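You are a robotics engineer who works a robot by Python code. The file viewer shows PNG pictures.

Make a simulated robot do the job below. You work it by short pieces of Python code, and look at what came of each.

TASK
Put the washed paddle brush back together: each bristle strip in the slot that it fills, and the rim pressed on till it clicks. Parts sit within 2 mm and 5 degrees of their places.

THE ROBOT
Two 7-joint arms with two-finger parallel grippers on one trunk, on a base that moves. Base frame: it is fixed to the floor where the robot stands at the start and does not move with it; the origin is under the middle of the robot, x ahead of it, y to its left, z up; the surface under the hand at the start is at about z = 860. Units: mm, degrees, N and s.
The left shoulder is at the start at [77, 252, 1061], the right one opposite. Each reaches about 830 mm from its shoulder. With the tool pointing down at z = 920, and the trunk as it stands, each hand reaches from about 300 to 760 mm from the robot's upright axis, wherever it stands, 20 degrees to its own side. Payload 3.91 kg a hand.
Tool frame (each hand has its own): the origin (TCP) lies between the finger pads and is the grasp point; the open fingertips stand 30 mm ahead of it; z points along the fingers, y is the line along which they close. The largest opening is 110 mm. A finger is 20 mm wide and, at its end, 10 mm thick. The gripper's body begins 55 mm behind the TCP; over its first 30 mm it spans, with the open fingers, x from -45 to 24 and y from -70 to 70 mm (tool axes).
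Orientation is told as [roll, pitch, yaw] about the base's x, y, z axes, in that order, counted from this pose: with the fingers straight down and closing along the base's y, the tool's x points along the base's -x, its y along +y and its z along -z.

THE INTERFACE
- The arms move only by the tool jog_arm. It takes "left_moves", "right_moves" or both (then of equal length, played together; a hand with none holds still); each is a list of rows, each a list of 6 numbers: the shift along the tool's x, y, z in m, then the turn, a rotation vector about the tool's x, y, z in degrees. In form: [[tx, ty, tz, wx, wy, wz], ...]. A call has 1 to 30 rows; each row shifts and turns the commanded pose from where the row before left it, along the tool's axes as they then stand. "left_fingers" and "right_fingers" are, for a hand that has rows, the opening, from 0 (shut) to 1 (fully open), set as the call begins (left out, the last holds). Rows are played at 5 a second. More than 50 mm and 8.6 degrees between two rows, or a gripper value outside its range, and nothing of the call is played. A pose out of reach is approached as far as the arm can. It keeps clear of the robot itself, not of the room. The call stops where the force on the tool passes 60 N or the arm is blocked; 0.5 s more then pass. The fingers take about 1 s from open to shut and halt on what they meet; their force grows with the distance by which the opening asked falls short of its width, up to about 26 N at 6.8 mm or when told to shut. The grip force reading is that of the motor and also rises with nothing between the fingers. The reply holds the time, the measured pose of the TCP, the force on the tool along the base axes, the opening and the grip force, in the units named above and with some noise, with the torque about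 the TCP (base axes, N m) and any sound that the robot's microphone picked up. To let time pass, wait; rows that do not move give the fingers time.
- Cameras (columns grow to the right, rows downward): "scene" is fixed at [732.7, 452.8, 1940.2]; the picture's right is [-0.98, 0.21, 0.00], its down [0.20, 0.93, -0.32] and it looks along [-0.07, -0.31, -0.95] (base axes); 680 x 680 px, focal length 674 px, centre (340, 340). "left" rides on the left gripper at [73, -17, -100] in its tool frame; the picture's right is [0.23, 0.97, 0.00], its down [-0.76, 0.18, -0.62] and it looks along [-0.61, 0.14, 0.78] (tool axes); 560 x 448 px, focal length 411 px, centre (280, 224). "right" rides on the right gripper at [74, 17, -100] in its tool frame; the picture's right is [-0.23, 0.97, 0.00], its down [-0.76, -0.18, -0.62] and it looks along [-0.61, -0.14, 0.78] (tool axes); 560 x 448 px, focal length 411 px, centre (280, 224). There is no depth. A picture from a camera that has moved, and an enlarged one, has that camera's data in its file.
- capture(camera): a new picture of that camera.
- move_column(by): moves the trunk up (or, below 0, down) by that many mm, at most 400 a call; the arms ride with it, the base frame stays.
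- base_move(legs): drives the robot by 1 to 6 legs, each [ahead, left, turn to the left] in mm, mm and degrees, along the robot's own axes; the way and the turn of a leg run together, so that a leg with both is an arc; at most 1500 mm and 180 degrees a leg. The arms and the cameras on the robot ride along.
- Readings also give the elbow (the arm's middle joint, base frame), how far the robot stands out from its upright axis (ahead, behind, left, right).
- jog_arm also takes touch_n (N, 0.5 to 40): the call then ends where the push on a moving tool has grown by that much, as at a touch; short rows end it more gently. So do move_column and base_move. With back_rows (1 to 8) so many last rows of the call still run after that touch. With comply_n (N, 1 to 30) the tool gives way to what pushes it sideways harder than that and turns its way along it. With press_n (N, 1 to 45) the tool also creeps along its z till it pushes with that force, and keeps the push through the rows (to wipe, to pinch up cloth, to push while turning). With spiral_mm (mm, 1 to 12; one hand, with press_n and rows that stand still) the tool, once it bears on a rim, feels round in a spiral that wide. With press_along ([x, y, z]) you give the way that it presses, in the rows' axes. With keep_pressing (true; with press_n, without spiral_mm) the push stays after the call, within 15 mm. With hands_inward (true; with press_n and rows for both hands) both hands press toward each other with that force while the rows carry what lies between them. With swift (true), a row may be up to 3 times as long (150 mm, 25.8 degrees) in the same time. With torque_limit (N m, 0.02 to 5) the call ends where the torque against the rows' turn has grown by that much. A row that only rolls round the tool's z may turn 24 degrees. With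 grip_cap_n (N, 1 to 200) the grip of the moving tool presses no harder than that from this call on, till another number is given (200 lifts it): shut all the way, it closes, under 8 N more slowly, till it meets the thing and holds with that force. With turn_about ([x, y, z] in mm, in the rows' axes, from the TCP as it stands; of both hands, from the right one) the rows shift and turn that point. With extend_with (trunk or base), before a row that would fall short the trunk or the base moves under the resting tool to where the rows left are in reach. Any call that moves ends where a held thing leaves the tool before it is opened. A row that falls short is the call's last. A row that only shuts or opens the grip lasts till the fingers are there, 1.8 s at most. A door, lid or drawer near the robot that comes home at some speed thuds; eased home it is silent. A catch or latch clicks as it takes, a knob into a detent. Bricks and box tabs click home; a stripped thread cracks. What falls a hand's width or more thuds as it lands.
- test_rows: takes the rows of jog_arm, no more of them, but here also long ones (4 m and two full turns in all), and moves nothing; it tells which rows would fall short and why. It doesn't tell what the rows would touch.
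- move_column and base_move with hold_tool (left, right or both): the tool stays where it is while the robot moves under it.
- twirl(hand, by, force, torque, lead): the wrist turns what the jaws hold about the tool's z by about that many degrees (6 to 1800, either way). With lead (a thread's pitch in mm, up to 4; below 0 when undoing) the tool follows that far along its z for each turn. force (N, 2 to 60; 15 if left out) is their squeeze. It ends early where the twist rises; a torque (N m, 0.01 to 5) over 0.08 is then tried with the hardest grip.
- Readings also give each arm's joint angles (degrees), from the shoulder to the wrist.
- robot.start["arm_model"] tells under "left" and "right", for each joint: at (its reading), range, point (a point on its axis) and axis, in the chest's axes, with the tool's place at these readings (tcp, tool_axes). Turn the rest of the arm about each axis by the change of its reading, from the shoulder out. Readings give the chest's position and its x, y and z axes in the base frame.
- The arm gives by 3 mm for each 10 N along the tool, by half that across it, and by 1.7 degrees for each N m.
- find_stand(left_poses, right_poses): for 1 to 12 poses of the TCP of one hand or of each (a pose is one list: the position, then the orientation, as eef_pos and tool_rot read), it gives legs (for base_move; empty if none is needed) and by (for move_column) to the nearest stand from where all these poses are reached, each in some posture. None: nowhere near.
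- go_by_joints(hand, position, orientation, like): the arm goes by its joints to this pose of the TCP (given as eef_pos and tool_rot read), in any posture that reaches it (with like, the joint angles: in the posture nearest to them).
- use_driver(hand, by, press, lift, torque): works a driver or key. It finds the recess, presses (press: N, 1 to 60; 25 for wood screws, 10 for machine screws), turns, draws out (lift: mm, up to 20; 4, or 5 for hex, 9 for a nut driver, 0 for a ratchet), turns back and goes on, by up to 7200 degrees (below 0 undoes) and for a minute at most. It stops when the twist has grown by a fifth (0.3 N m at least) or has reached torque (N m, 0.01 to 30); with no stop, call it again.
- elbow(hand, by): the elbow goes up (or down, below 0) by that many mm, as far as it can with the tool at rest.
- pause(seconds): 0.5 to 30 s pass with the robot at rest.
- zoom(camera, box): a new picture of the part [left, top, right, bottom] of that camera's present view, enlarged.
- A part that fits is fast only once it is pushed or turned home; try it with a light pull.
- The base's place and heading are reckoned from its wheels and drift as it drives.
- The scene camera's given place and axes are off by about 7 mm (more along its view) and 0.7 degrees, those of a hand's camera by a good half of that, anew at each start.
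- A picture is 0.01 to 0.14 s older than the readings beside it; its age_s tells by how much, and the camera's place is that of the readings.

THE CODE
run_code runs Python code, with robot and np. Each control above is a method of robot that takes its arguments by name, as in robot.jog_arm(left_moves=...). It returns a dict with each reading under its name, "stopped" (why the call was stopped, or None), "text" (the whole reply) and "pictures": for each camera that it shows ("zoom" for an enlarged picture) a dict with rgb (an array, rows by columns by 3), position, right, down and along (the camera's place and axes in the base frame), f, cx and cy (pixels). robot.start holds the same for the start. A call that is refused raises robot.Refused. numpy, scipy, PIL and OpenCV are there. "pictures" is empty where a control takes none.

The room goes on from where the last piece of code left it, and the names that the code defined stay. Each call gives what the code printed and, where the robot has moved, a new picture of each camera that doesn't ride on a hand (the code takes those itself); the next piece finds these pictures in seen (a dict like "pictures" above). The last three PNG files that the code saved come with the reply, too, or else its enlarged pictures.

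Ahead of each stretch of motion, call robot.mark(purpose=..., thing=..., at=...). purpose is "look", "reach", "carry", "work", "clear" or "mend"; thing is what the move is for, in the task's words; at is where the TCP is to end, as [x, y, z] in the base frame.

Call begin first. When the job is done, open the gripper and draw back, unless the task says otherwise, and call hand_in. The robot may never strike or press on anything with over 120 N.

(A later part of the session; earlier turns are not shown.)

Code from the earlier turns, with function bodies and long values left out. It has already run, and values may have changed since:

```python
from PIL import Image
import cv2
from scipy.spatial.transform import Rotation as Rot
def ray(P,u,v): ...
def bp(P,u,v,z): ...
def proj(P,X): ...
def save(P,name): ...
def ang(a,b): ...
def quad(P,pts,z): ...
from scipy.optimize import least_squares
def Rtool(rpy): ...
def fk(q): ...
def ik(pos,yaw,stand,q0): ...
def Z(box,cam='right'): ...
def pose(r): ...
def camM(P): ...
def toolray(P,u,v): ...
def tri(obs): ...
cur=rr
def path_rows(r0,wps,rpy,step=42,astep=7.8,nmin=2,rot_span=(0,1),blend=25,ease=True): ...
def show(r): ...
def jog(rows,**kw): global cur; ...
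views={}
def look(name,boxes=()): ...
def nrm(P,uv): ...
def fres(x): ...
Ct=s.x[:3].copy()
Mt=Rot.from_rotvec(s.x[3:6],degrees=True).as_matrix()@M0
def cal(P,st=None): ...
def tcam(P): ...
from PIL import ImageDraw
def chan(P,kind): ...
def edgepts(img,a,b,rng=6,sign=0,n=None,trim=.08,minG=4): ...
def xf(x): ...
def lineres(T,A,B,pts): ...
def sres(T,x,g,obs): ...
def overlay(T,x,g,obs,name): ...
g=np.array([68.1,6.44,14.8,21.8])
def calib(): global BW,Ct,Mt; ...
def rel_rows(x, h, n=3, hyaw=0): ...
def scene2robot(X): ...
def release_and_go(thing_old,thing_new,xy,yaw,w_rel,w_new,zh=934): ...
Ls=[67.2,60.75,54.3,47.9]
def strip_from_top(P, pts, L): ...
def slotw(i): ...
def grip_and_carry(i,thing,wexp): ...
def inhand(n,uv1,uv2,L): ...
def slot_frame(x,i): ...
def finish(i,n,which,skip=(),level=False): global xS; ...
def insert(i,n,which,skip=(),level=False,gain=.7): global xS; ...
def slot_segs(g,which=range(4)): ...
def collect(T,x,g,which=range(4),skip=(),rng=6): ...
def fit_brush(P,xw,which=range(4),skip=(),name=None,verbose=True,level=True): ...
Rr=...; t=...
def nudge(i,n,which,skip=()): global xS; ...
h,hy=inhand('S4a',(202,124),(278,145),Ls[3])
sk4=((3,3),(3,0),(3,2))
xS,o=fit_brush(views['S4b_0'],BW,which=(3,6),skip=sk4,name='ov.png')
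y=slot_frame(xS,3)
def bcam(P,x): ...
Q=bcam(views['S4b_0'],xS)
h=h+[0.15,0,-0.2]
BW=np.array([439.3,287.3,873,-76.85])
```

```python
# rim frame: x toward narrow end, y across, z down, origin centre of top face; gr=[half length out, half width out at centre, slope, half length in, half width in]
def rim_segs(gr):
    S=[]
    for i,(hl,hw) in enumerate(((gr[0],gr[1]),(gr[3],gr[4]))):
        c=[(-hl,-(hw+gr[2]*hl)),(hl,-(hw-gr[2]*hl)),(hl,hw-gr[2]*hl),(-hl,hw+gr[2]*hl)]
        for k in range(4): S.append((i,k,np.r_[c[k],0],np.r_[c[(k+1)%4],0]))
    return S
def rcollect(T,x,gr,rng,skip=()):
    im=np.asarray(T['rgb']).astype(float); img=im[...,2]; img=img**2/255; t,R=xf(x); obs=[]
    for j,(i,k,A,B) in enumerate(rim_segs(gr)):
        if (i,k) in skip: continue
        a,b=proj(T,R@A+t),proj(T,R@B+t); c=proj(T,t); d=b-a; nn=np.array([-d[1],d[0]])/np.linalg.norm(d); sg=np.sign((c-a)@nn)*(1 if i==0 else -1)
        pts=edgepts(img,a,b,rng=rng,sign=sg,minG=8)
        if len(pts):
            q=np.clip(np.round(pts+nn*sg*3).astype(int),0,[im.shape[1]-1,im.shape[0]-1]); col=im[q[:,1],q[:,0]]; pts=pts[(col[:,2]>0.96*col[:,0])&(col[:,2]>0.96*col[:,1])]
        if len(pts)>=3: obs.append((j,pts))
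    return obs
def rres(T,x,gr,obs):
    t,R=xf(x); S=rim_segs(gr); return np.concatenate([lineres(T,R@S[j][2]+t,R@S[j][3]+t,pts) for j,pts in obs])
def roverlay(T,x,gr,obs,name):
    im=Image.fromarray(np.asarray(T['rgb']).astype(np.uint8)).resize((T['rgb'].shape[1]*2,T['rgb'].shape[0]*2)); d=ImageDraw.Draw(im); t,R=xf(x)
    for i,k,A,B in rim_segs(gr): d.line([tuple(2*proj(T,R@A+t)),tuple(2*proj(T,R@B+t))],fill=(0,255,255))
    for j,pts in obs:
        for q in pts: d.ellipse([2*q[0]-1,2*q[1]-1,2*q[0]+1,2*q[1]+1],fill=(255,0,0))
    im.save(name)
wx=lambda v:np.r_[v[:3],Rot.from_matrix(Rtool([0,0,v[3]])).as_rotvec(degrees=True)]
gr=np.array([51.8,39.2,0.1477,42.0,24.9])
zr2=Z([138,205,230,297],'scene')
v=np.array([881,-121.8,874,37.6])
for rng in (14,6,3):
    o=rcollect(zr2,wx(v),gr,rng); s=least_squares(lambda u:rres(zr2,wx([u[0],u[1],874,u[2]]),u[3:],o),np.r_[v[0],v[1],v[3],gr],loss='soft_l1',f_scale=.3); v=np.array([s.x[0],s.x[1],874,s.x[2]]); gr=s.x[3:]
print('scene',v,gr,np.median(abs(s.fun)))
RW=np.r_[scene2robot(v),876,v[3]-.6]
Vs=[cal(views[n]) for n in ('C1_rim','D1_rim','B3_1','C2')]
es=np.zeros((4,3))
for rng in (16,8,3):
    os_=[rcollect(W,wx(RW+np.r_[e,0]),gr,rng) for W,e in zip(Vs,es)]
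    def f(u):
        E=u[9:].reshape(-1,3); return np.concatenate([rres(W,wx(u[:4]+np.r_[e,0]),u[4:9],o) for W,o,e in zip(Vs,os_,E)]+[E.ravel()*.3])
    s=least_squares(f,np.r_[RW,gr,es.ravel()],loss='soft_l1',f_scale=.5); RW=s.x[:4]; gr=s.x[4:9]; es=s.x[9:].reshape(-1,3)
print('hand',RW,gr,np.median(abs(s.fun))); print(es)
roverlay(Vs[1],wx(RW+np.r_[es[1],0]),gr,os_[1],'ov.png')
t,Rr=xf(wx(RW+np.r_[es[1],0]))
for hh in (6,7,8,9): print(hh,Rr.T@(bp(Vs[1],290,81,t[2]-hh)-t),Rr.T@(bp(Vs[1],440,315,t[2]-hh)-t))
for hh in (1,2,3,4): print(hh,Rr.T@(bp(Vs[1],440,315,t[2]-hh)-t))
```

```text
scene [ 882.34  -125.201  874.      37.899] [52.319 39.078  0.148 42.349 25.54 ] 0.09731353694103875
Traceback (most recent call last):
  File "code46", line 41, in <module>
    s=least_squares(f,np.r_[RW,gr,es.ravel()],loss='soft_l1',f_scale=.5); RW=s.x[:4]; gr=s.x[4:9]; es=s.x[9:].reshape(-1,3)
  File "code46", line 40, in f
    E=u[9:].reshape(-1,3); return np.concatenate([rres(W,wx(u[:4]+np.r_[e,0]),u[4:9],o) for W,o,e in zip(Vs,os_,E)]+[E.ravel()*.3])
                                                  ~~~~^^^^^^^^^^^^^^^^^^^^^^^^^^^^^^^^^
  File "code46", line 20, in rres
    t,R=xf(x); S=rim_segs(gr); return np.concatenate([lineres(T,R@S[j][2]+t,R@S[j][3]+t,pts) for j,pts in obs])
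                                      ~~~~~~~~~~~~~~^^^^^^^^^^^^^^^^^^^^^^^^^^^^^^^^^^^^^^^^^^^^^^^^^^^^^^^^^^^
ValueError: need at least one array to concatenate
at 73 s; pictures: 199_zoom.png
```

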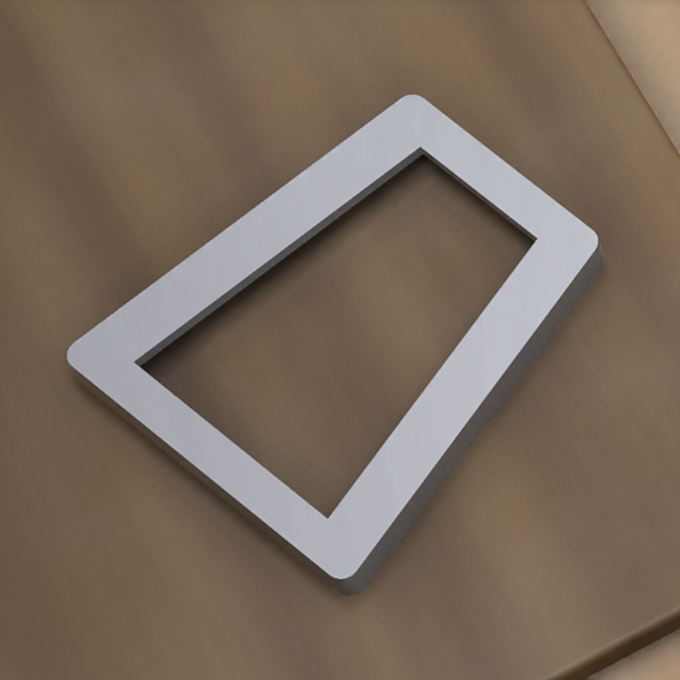

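```python
def rcollect(T,x,gr,rng,skip=()):
    im=np.asarray(T['rgb']).astype(float); img=im[...,2]; img=img**1.5/16; t,R=xf(x); obs=[]
    for j,(i,k,A,B) in enumerate(rim_segs(gr)):
        if (i,k) in skip: continue
        a,b=proj(T,R@A+t),proj(T,R@B+t); c=proj(T,t); d=b-a; nn=np.array([-d[1],d[0]])/np.linalg.norm(d); sg=np.sign((c-a)@nn)*(1 if i==0 else -1)
        pts=edgepts(img,a,b,rng=rng,sign=sg,minG=4)
        if len(pts):
            q=np.clip(np.round(pts+nn*sg*3).astype(int),0,[im.shape[1]-1,im.shape[0]-1]); col=im[q[:,1],q[:,0]]; pts=pts[(col[:,2]>0.9*col[:,0])&(col[:,2]>0.92*col[:,1])]
        if len(pts)>=3: obs.append((j,pts))
    return obs
gr0=gr.copy()
for rng in (25,8,3):
    os_=[rcollect(W,wx(RW+np.r_[e,0]),gr,rng) for W,e in zip(Vs,es)]; print([len(o) for o in os_])
    def f(u):
        E=u[9:].reshape(-1,3); return np.concatenate([rres(W,wx(u[:4]+np.r_[e,0]),u[4:9],o) for W,o,e in zip(Vs,os_,E) if o]+[E.ravel()*.3])
    s=least_squares(f,np.r_[RW,gr,es.ravel()],loss='soft_l1',f_scale=.5); RW=s.x[:4]; gr=s.x[4:9]; es=s.x[9:].reshape(-1,3)
print('hand',RW,gr,np.median(abs(s.fun))); print(es)
roverlay(Vs[1],wx(RW+np.r_[es[1],0]),gr,os_[1],'ov.png')
t,Rr=xf(wx(RW+np.r_[es[1],0]))
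for hh in (6,7,8,9,10): print(hh,Rr.T@(bp(Vs[1],290,81,t[2]-hh)-t))
for hh in (1,2,3,4): print(hh,Rr.T@(bp(Vs[1],440,315,t[2]-hh)-t))
for yawg,yawp in ((-52.7,-166.9),):
    for pos,yaw in (([875,-137,900],yawg),([432,319,900],yawp),([432,319,940],yawp)):
        print(ik(pos,yaw,(178.8,-135.4,65.8),np.array([121,50,-82,90,-90,96,30.]))[:2])
```

```text
[4, 8, 4, 2]
[4, 8, 4, 4]
[4, 8, 4, 4]
hand [ 874.843 -134.579  878.43    37.591] [52.207 38.703  0.149 42.207 25.214] 0.06545563194721243
[[-0.478  0.352  0.104]
 [-0.588 -0.893 -0.426]
 [ 1.053 -0.077 -0.589]
 [ 0.124  0.546  1.009]]
6 [-35.972  45.847   6.   ]
7 [-35.909  45.224   7.   ]
8 [-35.846  44.601   8.   ]
9 [-35.782  43.979   9.   ]
10 [-35.719  43.356  10.   ]
1 [-27.492 -26.932   1.   ]
2 [-27.373 -28.037   2.   ]
3 [-27.254 -29.142   3.   ]
4 [-27.135 -30.247   4.   ]
(array([ 98.501, 113.545, -70.782, 105.245, -81.754,  84.853, -68.582]), np.float64(0.00033873105209205505))
(array([130.969,  18.448, -96.352,  92.015, -81.941,  86.147, 125.546]), np.float64(0.0004992999029110564))
(array([135.634,  18.197, -95.805,  90.912, -77.412,  88.252, 124.585]), np.float64(0.0005044543935474368))
at 73 s; pictures: ov.png
```

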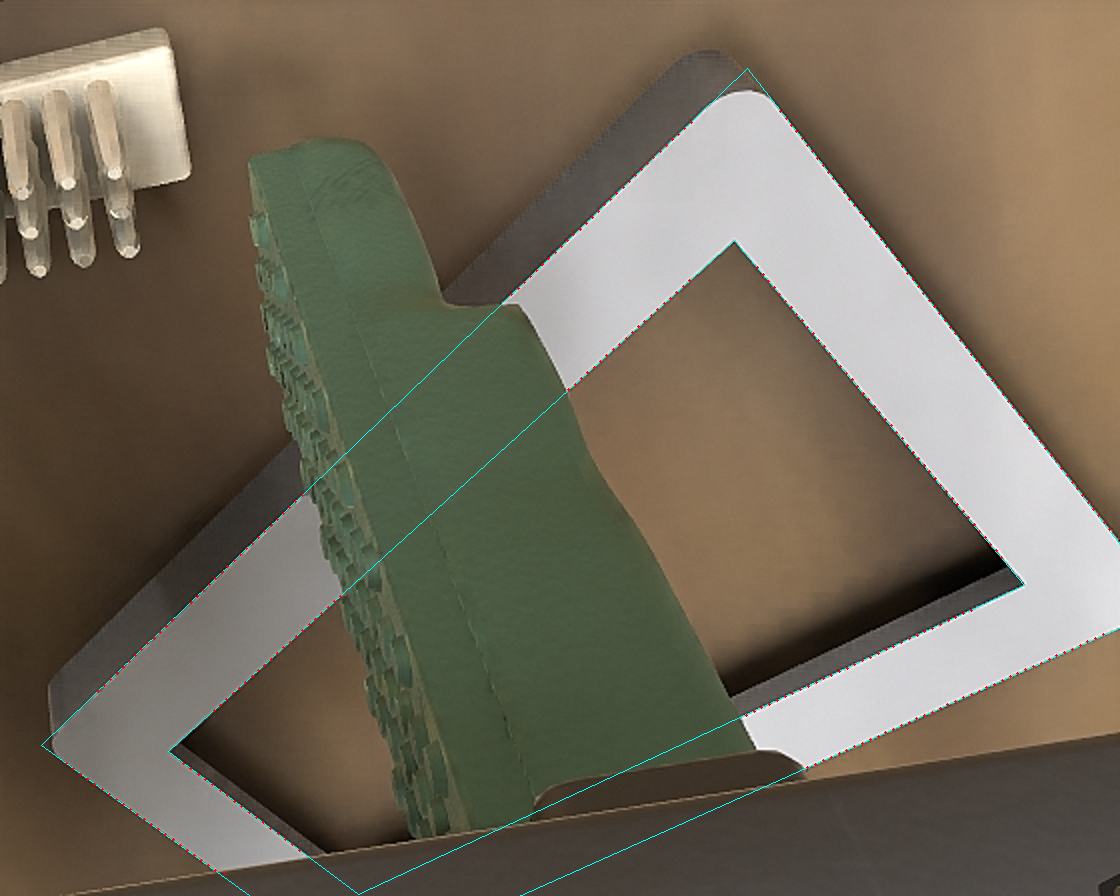

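```python
gr=gr*52.1/gr[0]
release_and_go('shortest bristle strip','rim',RW[:2],-52.4,46,110,zh=920)
look('R1',[[70,0,560,392]])
def fit_rim(P,x0=None,skip=(),name=None,level=True):
    T=tcam(P); p,R=pose(P['st'])
    x=np.r_[R.T@(RW[:3]-p),Rot.from_matrix(R.T@Rtool([0,0,RW[3]])).as_rotvec(degrees=True)] if x0 is None else x0.copy()
    tl=x[3:5].copy()
    for rng in (14,6,3):
        o=rcollect(T,x,gr,rng,skip); s=least_squares(lambda v:np.r_[rres(T,v,gr,o),(v[3:5]-tl)*.2],x,loss='soft_l1',f_scale=.3); x=s.x
    if name: roverlay(T,x,gr,o,name)
    G=Rot.from_matrix(xf(x)[1]@Rot.from_euler('z',90,degrees=True).as_matrix()).as_rotvec(degrees=True)
    print('rim tool',x[:3],G,'med',np.median(abs(s.fun)).round(2),len(s.fun),'world',p+R@x[:3]); return x,np.r_[x[:3],G]
xR,xG=fit_rim(views['R1_0'],name='ov.png')
zbr2=Z([452,397,544,489],'scene'); save(zbr2,'sc.png')
```

```text
t 73.8 stop None pos [424.0, 351.2, 906.4] rot [0.1, 0.4, -77.1] F [0.0, -0.2, -0.6] M [-0.01, -0.03, -0.01] w 45.9 g 0.1 q [121.4, 12.9, -83.1, 82.0, -91.8, 96.2, 32.0] el [615.9, 110.8, 1061.1] chest [204.0, -83.1, 1073.5] base [178.8, -135.4, 65.8]
{'left_mean force': [-0.51, -0.04, -0.08], 'right_mean force': [-0.06, 0.1, 0.44], "right joints allow a turn about the tool's z of": [140.0, -200.0]}
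20 every row is in reach
t 78.3 stop None pos [874.2, -135.4, 923.0] rot [0.0, 0.2, -52.5] F [-0.1, -0.4, -0.1] M [0.0, 0.02, 0.04] w 110.2 g 0.1 q [122.1, 110.6, -81.6, 105.0, -87.7, 98.1, -67.1] el [698.6, -382.0, 1072.1] chest [204.0, -83.1, 1074.0] base [178.8, -135.4, 65.8]
{"right joints allow a turn about the tool's z of": [240.0, -100.0]}
cam in tool [ 75.235  17.885 -99.338]
rim tool [-0.483  0.034 44.578] [ 0.112 -0.346 -0.051] med 0.07 351 world [ 874.426 -135.639  878.421]
at 78 s; pictures: scene, R1_0.png, ov.png, sc.png
```

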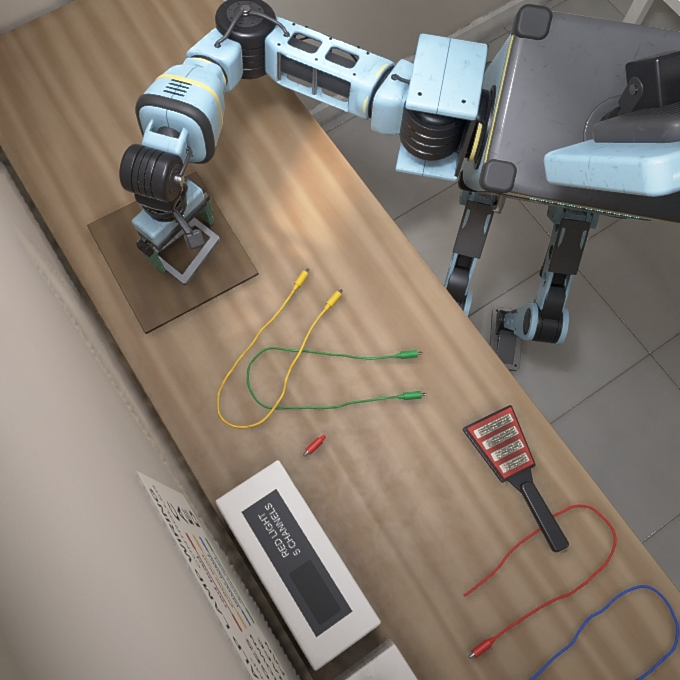

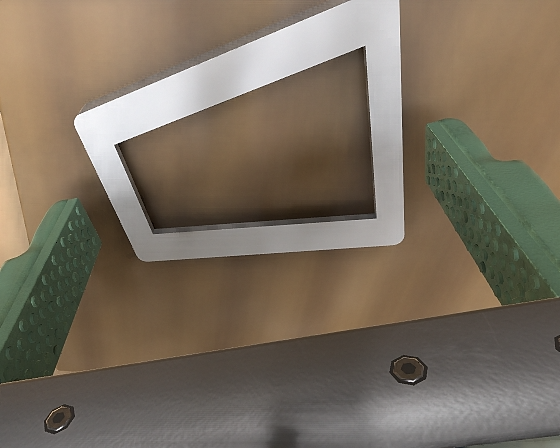

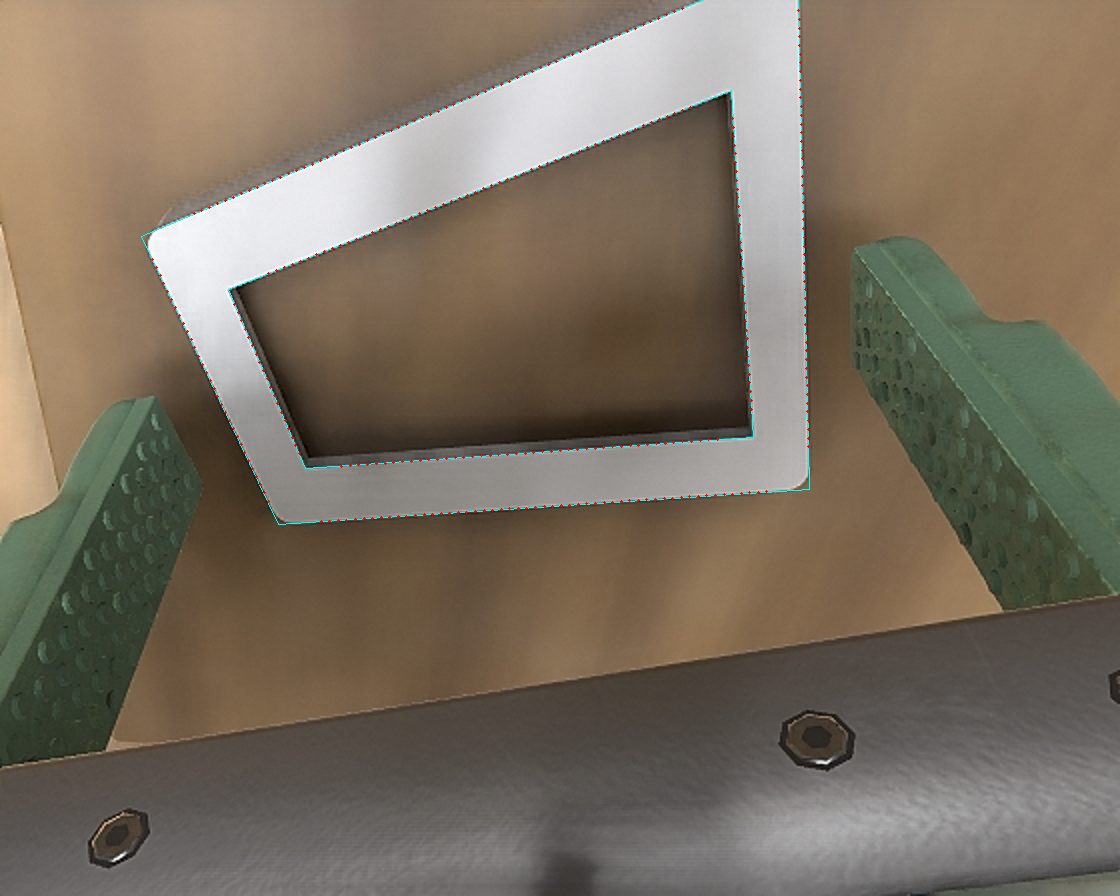

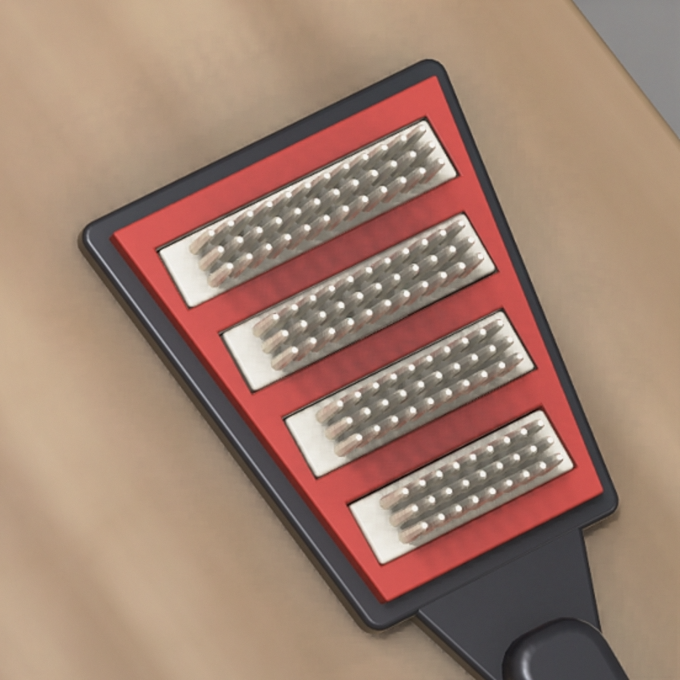

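```python
robot.mark(purpose='reach',thing='rim',at=[874.5,-135.6,901])
jog(rel_rows(xG,[0,0,23.5],n=4)+[[0]*6],touch_n=5)
look('R2')
xR,xG=fit_rim(views['R2'])
```

```text
t 79.7 stop None pos [876.6, -133.0, 901.5] rot [-0.5, -0.1, -52.5] F [0.1, -0.7, -0.6] M [0.02, -0.01, 0.01] w 110.2 g 0.1 q [120.5, 110.6, -84.2, 105.1, -88.4, 94.5, -67.1] el [695.0, -382.3, 1072.1] chest [204.0, -83.1, 1074.0] base [178.8, -135.4, 65.8]
{"right joints allow a turn about the tool's z of": [240.0, -100.0]}
cam in tool [ 74.271  13.65  -99.653]
rim tool [-0.098 -0.948 24.039] [-0.312  0.125 -0.033] med 0.07 343 world [ 875.767 -133.815  877.47 ]
at 80 s; pictures: scene, R2.png
```

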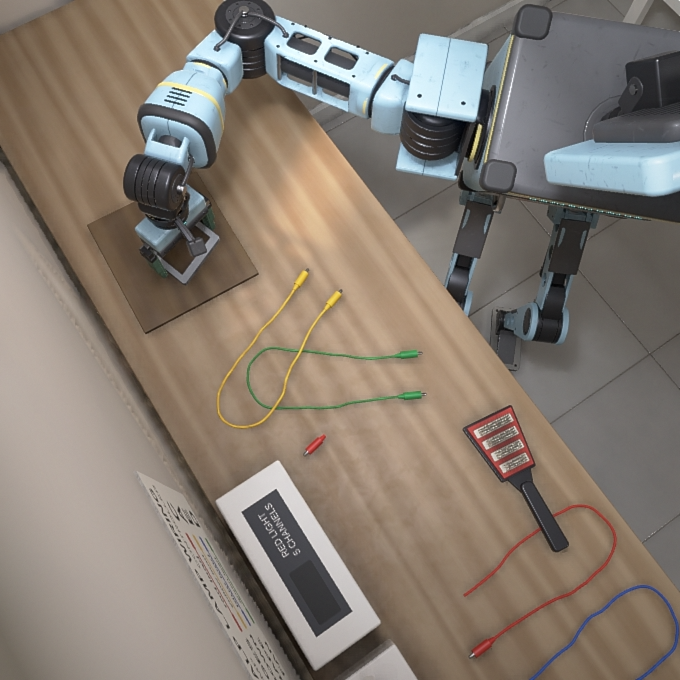

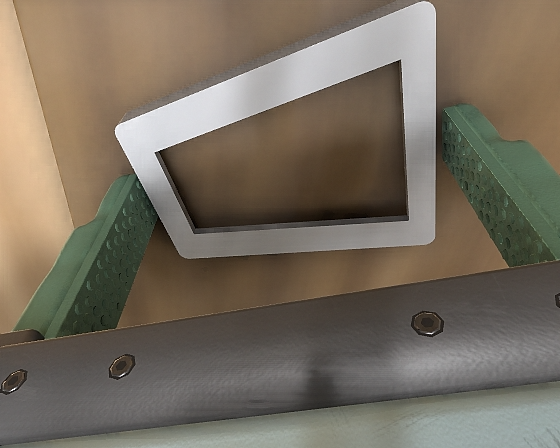

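```python
jog([[0]*6],right_fingers=0,grip_cap_n=22)
assert 100<cur['right_width']<106
BW=np.array([438.7,288,873,-76.85]); bc=BW[:3]+Rtool([0,0,BW[3]])[:,0]*32.7
p,R=pose(cur); d=bc[:2]-p[:2]; d/=np.linalg.norm(d)
rows=path_rows(cur,[[p[0],p[1],958],[bc[0]-30*d[0],bc[1]-30*d[1],958],[bc[0],bc[1],934]],[0,0.2,BW[3]-90],rot_span=(.06,.93),blend=28)
print(len(rows),robot.test_rows(right_moves=rows)['text'])
robot.mark(purpose='carry',thing='rim',at=[float(bc[0]),float(bc[1]),900])
jog(rows+[[0]*6])
look('R3',[[130,0,430,240]])
xR,xG=fit_rim(views['R3'],x0=xR)
```

```text
t 80.5 stop None pos [876.2, -133.1, 901.4] rot [-0.3, -0.5, -52.4] F [-0.2, 0.6, 0.4] M [0.02, 0.02, -0.01] w 103.7 g 20.5 q [120.4, 110.7, -84.2, 105.4, -88.6, 94.4, -66.9] el [699.4, -386.3, 1069.5] chest [204.0, -83.1, 1074.0] base [178.8, -135.4, 65.8]
{'left_mean force': [-0.08, -0.06, 0.06], 'right_mean force': [0.11, 0.47, 0.3], "right joints allow a turn about the tool's z of": [240.0, -100.0]}
19 every row is in reach
t 84.7 stop None pos [428.9, 317.8, 934.6] rot [-0.1, 0.0, -167.0] F [0.9, -0.1, 0.1] M [-0.02, -0.01, -0.02] w 103.7 g 20.9 q [124.6, 17.4, -83.2, 90.6, -87.5, 97.4, 126.2] el [640.1, 97.6, 1082.7] chest [205.5, -83.0, 1075.9] base [178.8, -135.4, 65.8]
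{"right joints allow a turn about the tool's z of": [40.0, -290.0]}
cam in tool [ 74.689  15.943 -98.328]
rim tool [-0.389 -0.141 23.917] [-0.316  0.443 -0.055] med 0.14 291 world [428.48  317.89  910.683]
at 85 s; pictures: scene, R3.png, R3_0.png
```

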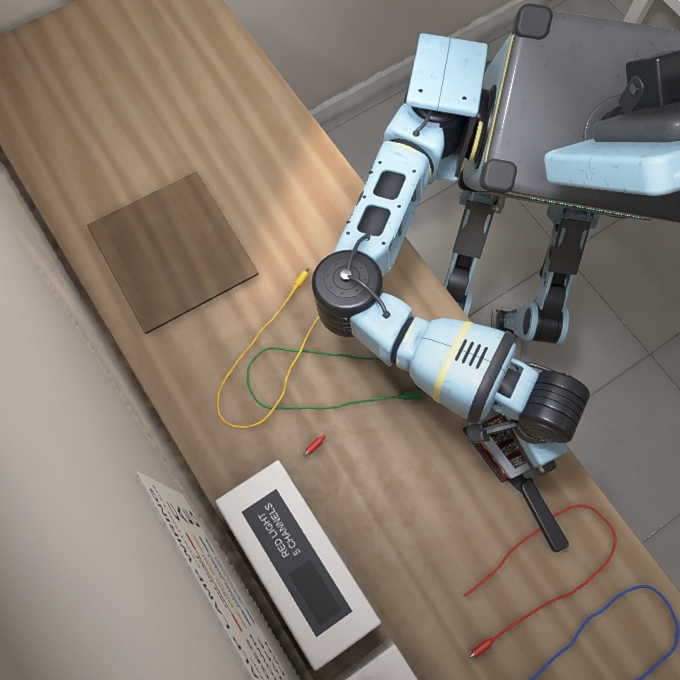

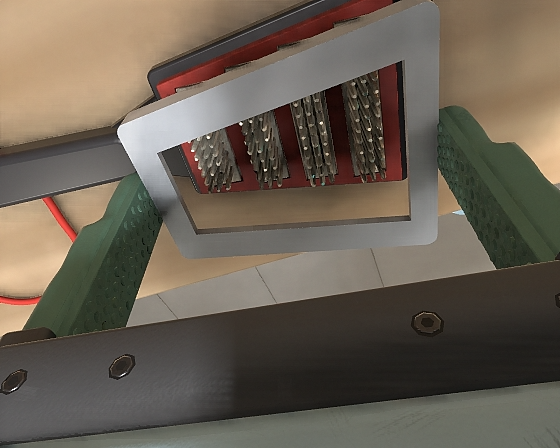

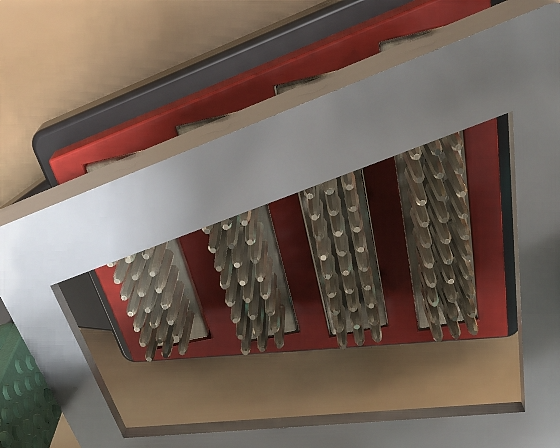

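```python
def fit_pts(P,pairs):
    T=tcam(P); p,R=pose(P['st']); x=np.r_[R.T@(BW[:3]-p),Rot.from_matrix(R.T@Rtool([0,0,BW[3]])).as_rotvec(degrees=True)]; tl=x[3:5].copy()
    X=np.array([a for a,b in pairs],float); U=np.array([b for a,b in pairs],float)
    s=least_squares(lambda v:np.r_[(proj(T,X@xf(v)[1].T+v[:3])-U).ravel(),(v[3:5]-tl)*2],x,loss='soft_l1'); x=s.x; print(s.fun.round(1)); return x
def centre_frame(x):
    t,R=xf(x); y=np.r_[t+R[:,0]*32.7,Rot.from_matrix(R@Rot.from_euler('z',90,degrees=True).as_matrix()).as_rotvec(degrees=True)]; print('brush centre in tool',y); return y
hl=lambda i:(68.1-6.44*i)/2
pairs=[((79.6,26.58,0),(49,160)),((79.6,-26.58,0),(134,361)),((-14.2,-40.47,0),(508,335)),
((43.6+7.4,hl(2),0),(175,126)),((21.8+7.4,hl(1),0),(273,85)),((7.4,hl(0),0),(379,41)),((65.4+7.4,hl(3),0),(85,163)),
((65.4-7.4,-hl(3),0),(212,337)),((43.6-7.4,-hl(2),0),(300,331)),((21.8-7.4,-hl(1),0),(389,325))]
xB=fit_pts(views['R3_0'],pairs); yB=centre_frame(xB)
def bover(P,x,name):
    T=tcam(P); im=Image.fromarray((255*(np.asarray(P['rgb'])/255.)**.7).astype(np.uint8)).resize((1120,896),Image.BICUBIC); d=ImageDraw.Draw(im); t,R=xf(x)
    c=[(-14.2,-40.47,0),(79.6,-26.58,0),(79.6,26.58,0),(-14.2,40.47,0)]
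    S=[(A,B) for i,k,A,B in slot_segs(g) if i<4]+[(np.array(c[k]),np.array(c[(k+1)%4])) for k in range(4)]
    for A,B in S: d.line([tuple(2*proj(T,R@A+t)),tuple(2*proj(T,R@B+t))],fill=(0,255,255))
    im.save(name)
bover(views['R3_0'],xB,'ov.png')
```

```text
[ 0.3  0.5 -0.  -0.8 -0.2  0.2  0.2 -0.8  0.6 -0.4 -0.5  0.2 -2.1  0.3
  0.6  0.2  0.2  0.2 -0.1  0.1  0.1  0.1]
brush centre in tool [ 2.785 -0.095 61.118 -0.026  0.004  0.173]
at 85 s; pictures: ov.png
```

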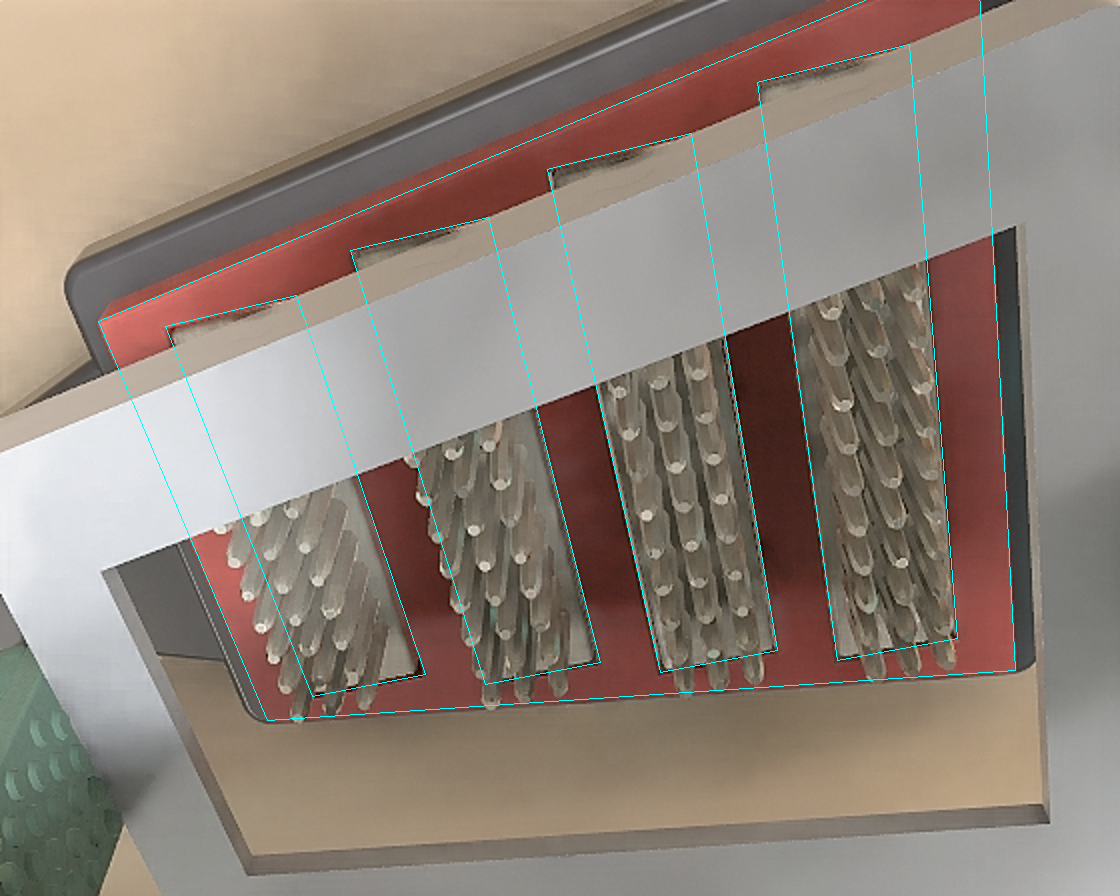

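```python
def rim_goal(yB,gap):
    # gap: rim top above red top
    tb,Rb=xf(yB); tg,Rg=xf(xG); Rn=Rb@Rg.T; tn=tb+Rb@np.array([0,0,-gap])-Rn@tg
    y=np.r_[tn,Rot.from_matrix(Rn).as_rotvec(degrees=True)]; print('goal',y); return y
jog(rel_rows(rim_goal(yB,22),[0,0,0])+[[0]*6])
look('R4',[[130,20,430,260]])
xR,xG=fit_rim(views['R4'],x0=xR)
```

```text
goal [ 3.355  0.159 15.206  0.29  -0.439  0.227]
t 86.1 stop None pos [433.3, 318.3, 919.2] rot [-0.8, -0.2, -166.9] F [0.5, -1.2, -0.4] M [0.0, 0.0, 0.0] w 103.7 g 20.8 q [123.2, 18.5, -83.8, 91.6, -89.0, 95.8, 125.9] el [643.6, 92.8, 1073.6] chest [205.6, -83.2, 1075.9] base [178.8, -135.4, 65.8]
{"right joints allow a turn about the tool's z of": [40.0, -290.0]}
cam in tool [  73.836   16.89  -100.404]
rim tool [-0.389 -0.183 23.932] [-0.345  0.483 -0.046] med 0.14 292 world [432.723 318.696 895.275]
at 86 s; pictures: scene, R4.png, R4_0.png
```

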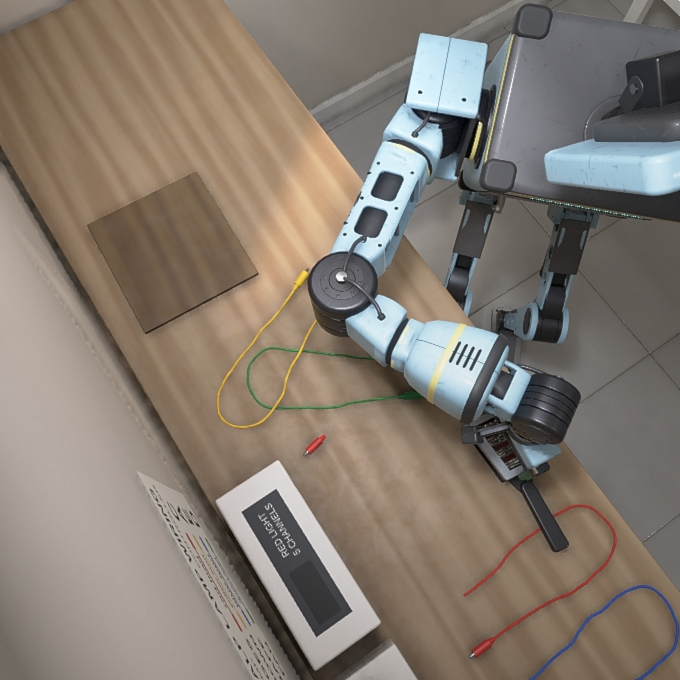

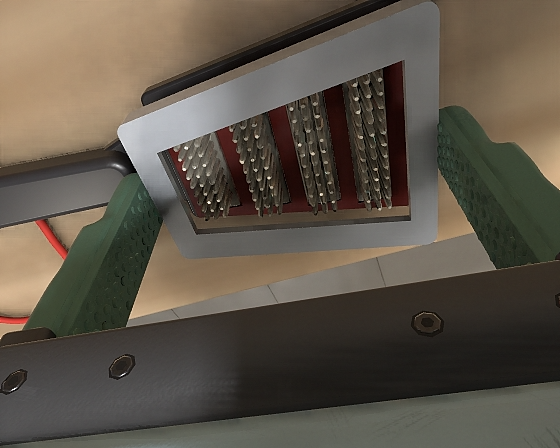

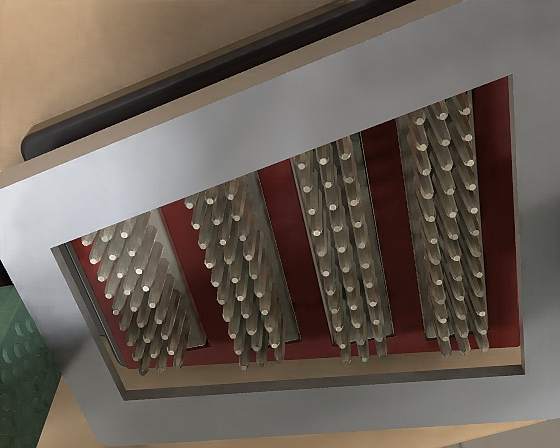

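```python
def fit_through(P,x,name=None,far=True):
    T=tcam(P); im=np.asarray(P['rgb']).astype(float); img=200*(im[...,0]-im[...,1])/(im[...,0]+im[...,1]+20)
    p,R=pose(P['st']); tl=Rot.from_matrix(R.T@Rtool([0,0,BW[3]])).as_rotvec(degrees=True)[:2]
    tr,Rr=xf(xR); S=rim_segs(gr)[4:]
    polys=[np.array([proj(T,Rr@(s[2]+[0,0,dz])+tr) for s in S],np.float32) for dz in (0,3)]
    segs=[]
    for i,sx in ((0,1),(1,-1),(1,1),(2,-1),(3,-1)):
        X=21.8*i+7.4*sx; segs.append((np.array([X,-hl(i),0]),np.array([X,hl(i),0]),np.array([X+3*sx,0,0])))
    segs.append((np.array([79.6,-26.58,0]),np.array([79.6,26.58,0]),np.array([70,0,0])))
    if far: segs.append((np.array([-14.2,-40.47,0]),np.array([79.6,-26.58,0]),np.array([30,0,0])))
    for rng in (10,5,3):
        t,Rb=xf(x); obs=[]
        for A,B,C in segs:
            a,b,c=[proj(T,Rb@q+t) for q in (A,B,C)]; d=b-a
            pts=edgepts(img,a,b,rng=rng,sign=np.sign((c-a)@np.array([-d[1],d[0]])),minG=4,trim=.03)
            pts=np.array([q for q in pts if min(cv2.pointPolygonTest(pl,(float(q[0]),float(q[1])),True) for pl in polys)>4])
            if len(pts)>=3: obs.append((A,B,pts))
        def f(v):
            t,Rb=xf(v); return np.concatenate([lineres(T,Rb@A+t,Rb@B+t,pts) for A,B,pts in obs]+[np.tile((v[3:5]-tl)*2,20)])
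        s=least_squares(f,x,loss='soft_l1',f_scale=.4); x=s.x
    print('med',np.median(abs(s.fun)).round(2),[len(o[2]) for o in obs],'world',p+R@x[:3])
    if name: bover(P,x,name)
    return x
def guess(P):
    p,R=pose(P['st']); return np.r_[R.T@(BW[:3]-p),Rot.from_matrix(R.T@Rtool([0,0,BW[3]])).as_rotvec(degrees=True)]
centre_frame(fit_through(views['R3_0'],xB))
BW[:3]=[439,286.7,873.3]
xB=fit_through(views['R4_0'],guess(views['R4_0']),'ov.png'); yB=centre_frame(xB); rim_goal(yB,11)
```

```text
med 0.16 [35, 31, 29, 25, 20, 19, 71] world [438.662 286.764 873.802]
brush centre in tool [ 2.607 -0.157 60.742 -0.002 -0.003  0.135]
med 0.21 [45, 41, 38, 35, 29, 27, 64] world [438.832 287.557 872.59 ]
brush centre in tool [-1.295 -0.853 46.535 -0.63   0.191  0.213]
goal [-0.821 -0.908 11.605 -0.283 -0.291  0.262]
at 86 s; pictures: ov.png
```

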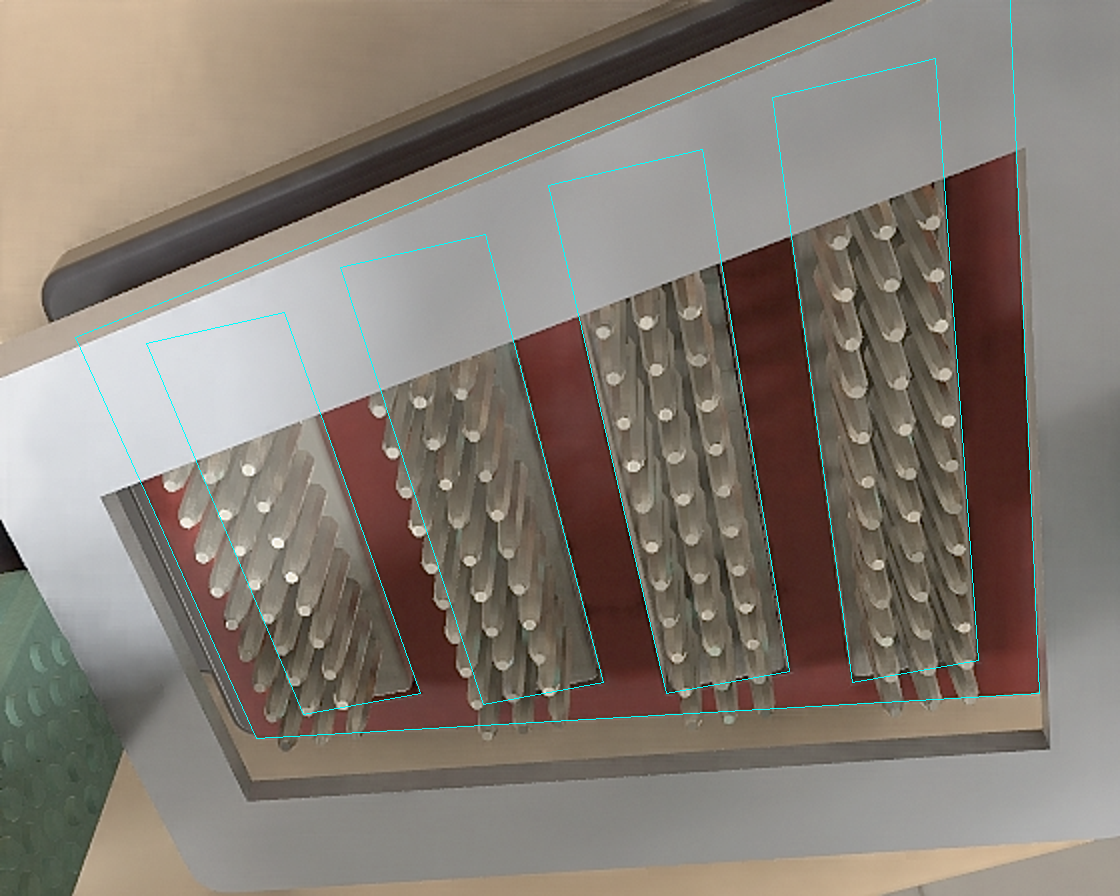

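```python
Q=bcam(views['R4_0'],xB)
tips=np.array([bp(Q,u/2,v/2,-16.5) for u,v in [(292,577),(248,469),(633,465),(941,325),(964,627),(481,596),(343,705),(665,414),(877,564)]]); print(tips)
y=rim_goal(yB,11); y[3:5]*=.6
jog(rel_rows(y,[0,0,0])+[[0]*6],touch_n=4)
look('R5',[[130,20,430,260]])
xR,xG=fit_rim(views['R5'],x0=xR)
x0=guess(views['R5_0']); t,Rb=xf(x0); print(proj(tcam(views['R5_0']),tips@Rb.T+t))
```

```text
[[ 61.776   3.978 -16.5  ]
 [ 61.857  16.432 -16.5  ]
 [ 25.863   8.779 -16.5  ]
 [ -3.671  16.418 -16.5  ]
 [ -3.629 -16.832 -16.5  ]
 [ 43.786  -2.367 -16.5  ]
 [ 61.788 -12.543 -16.5  ]
 [ 21.929  13.313 -16.5  ]
 [  4.322  -7.32  -16.5  ]]
goal [-0.821 -0.908 11.605 -0.283 -0.291  0.262]
t 87.2 stop None pos [432.6, 319.6, 908.7] rot [-0.2, -0.2, -167.2] F [0.1, 0.0, -0.6] M [0.03, 0.01, 0.01] w 103.7 g 20.9 q [122.1, 18.1, -84.5, 91.2, -89.7, 95.2, 126.1] el [645.0, 93.2, 1066.8] chest [205.5, -83.0, 1075.9] base [178.8, -135.4, 65.8]
{"right joints allow a turn about the tool's z of": [40.0, -290.0]}
cam in tool [ 73.064  17.363 -97.117]
rim tool [-0.364 -0.056 23.908] [-0.118  0.416  0.021] med 0.1 316 world [432.133 319.637 884.793]
[[147.377 319.082]
 [123.367 263.382]
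 [328.493 258.849]
 [493.378 183.719]
 [504.143 340.664]
 [247.794 327.705]
 [175.033 384.657]
 [345.575 232.07 ]
 [458.204 308.67 ]]
at 87 s; pictures: scene, R5.png, R5_0.png
```

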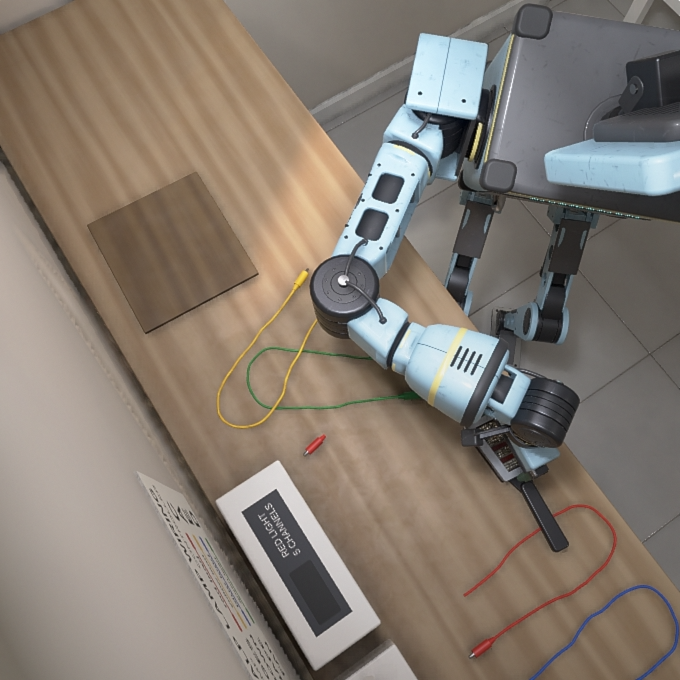

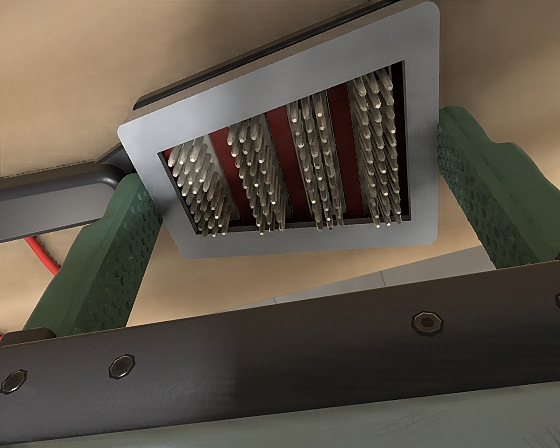

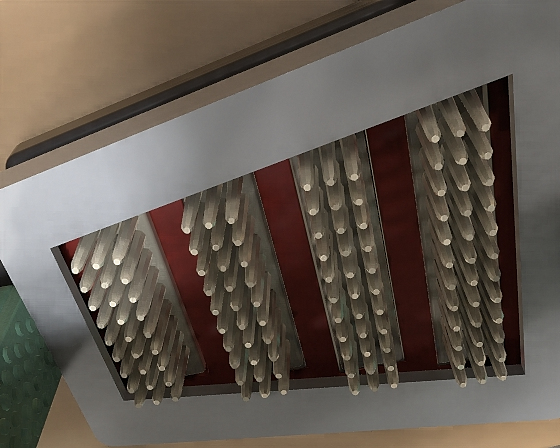

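```python
pairs=[(tips[1],(117.5,261.5)),(tips[0],(140.5,317)),(tips[2],(322.5,258)),(tips[3],(489,182)),(tips[7],(340.5,231)),(tips[8],(453,308))]
xB=fit_pts(views['R5_0'],pairs); yB=centre_frame(xB); y=rim_goal(yB,9)
bover(views['R5_0'],xB,'ov.png')
im=Image.open('ov.png'); d=ImageDraw.Draw(im); t,Rb=xf(xB)
for q in 2*proj(tcam(views['R5_0']),tips@Rb.T+t): d.ellipse([q[0]-2,q[1]-2,q[0]+2,q[1]+2],fill=(255,0,0))
im.save('ov.png')
```

```text
[-0.7 -0.2  0.5  0.4  0.6 -0.5 -0.3  0.6 -0.3 -0.4  0.2  0.1 -0.   0.1]
brush centre in tool [-0.353  0.012 34.981 -0.171  0.234 -0.076]
goal [ 0.05   0.019  2.074 -0.053 -0.182 -0.096]
at 87 s; pictures: ov.png
```

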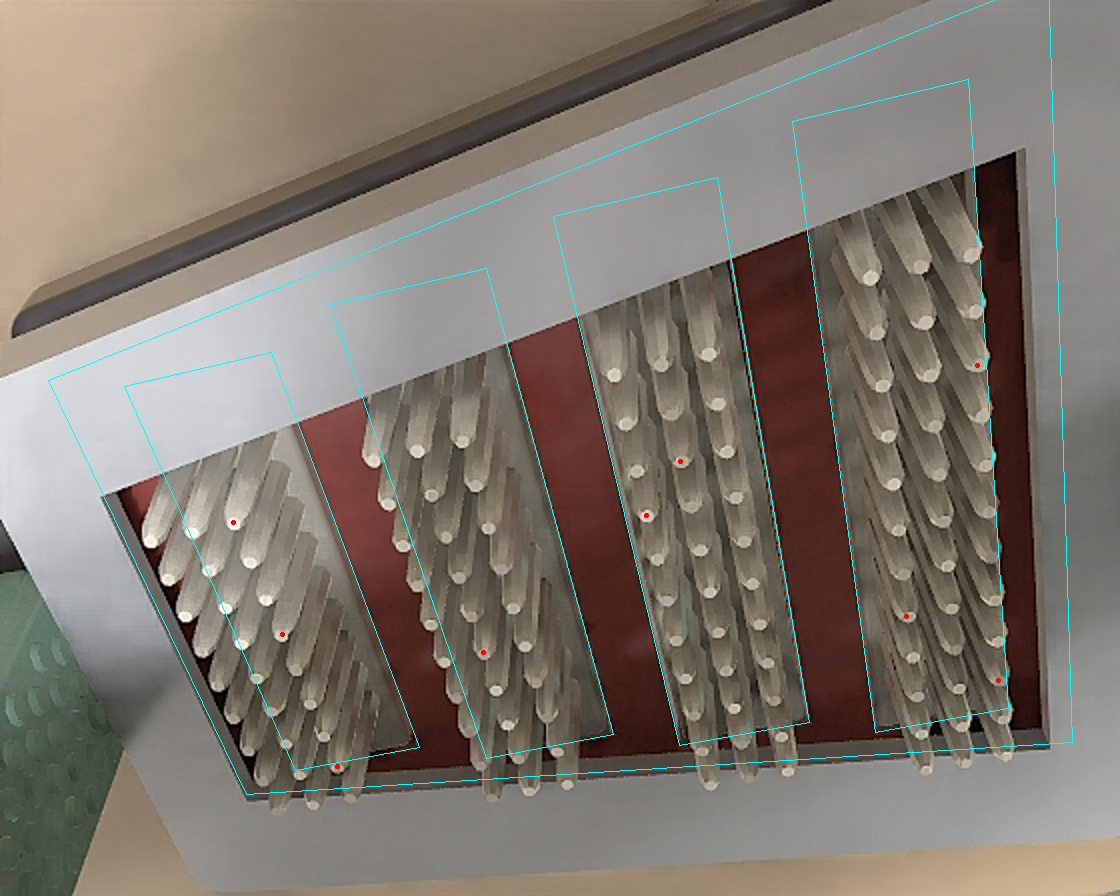

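```python
robot.mark(purpose='work',thing='rim',at=[432,319.5,900])
jog([[0,0,0.0015,0,0,0]]*8,touch_n=7)
print(cur['text'][-300:])
def tipfit(n,dz=None):
    P=views[n]; T=tcam(P); im=cv2.GaussianBlur(np.asarray(P['rgb']).astype(np.float32).mean(2),(0,0),2)-cv2.GaussianBlur(np.asarray(P['rgb']).astype(np.float32).mean(2),(0,0),5)
    return im
look('R6',[[130,20,430,260]])
xR,xG=fit_rim(views['R6'],x0=xR)
for dz in (5,8):
    t,Rb=xf(xB); print(dz,proj(tcam(views['R6_0']),tips@Rb.T+t-[0,0,dz]).round(0).tolist())
```

```text
t 89.4 stop stopped in row 8 (right hand): the force on the tool changed by as much as was asked; the commanded pose now lies on the row's line, as far along as the tool got pos [430.6, 318.3, 901.1] rot [-0.2, -0.3, -167.3] F [0.1, -0.7, 1.0] M [0.0, 0.04, -0.01] w 103.7 g 20.8 q [121.5, 18.2, -84.8, 91.5, -90.3, 94.6, 126.2] el [644.8, 96.7, 1065.1] chest [205.5, -83.1, 1075.9] base [178.8, -135.4, 65.8]
{"right joints allow a turn about the tool's z of": [40.0, -290.0], 'heard': 'snap', 'stopped in row 8 (right hand)': "the force on the tool changed by as much as was asked; the commanded pose now lies on the row's line, as far along as the tool got"}
hest position: [205.5, -83.1, 1075.9]
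chest axes: [[0.348, 0.7726, -0.5311], [-0.9118, 0.4107, 0.0], [0.2181, 0.4843, 0.8473]]
heard: snap
stopped in row 8 (right hand): the force on the tool changed by as much as was asked; the commanded pose now lies on the row's line, as far along as the tool got
cam in tool [ 75.163  15.889 -99.451]
rim tool [-0.34  -0.045 23.854] [-0.099  0.369  0.013] med 0.09 282 world [430.118 318.323 877.248]
5 [[137.0, 333.0], [112.0, 276.0], [324.0, 272.0], [495.0, 196.0], [505.0, 356.0], [241.0, 342.0], [166.0, 399.0], [342.0, 245.0], [458.0, 323.0]]
8 [[135.0, 342.0], [109.0, 285.0], [325.0, 281.0], [499.0, 204.0], [509.0, 366.0], [240.0, 352.0], [164.0, 410.0], [343.0, 254.0], [461.0, 333.0]]
at 89 s; pictures: scene, R6.png, R6_0.png
```

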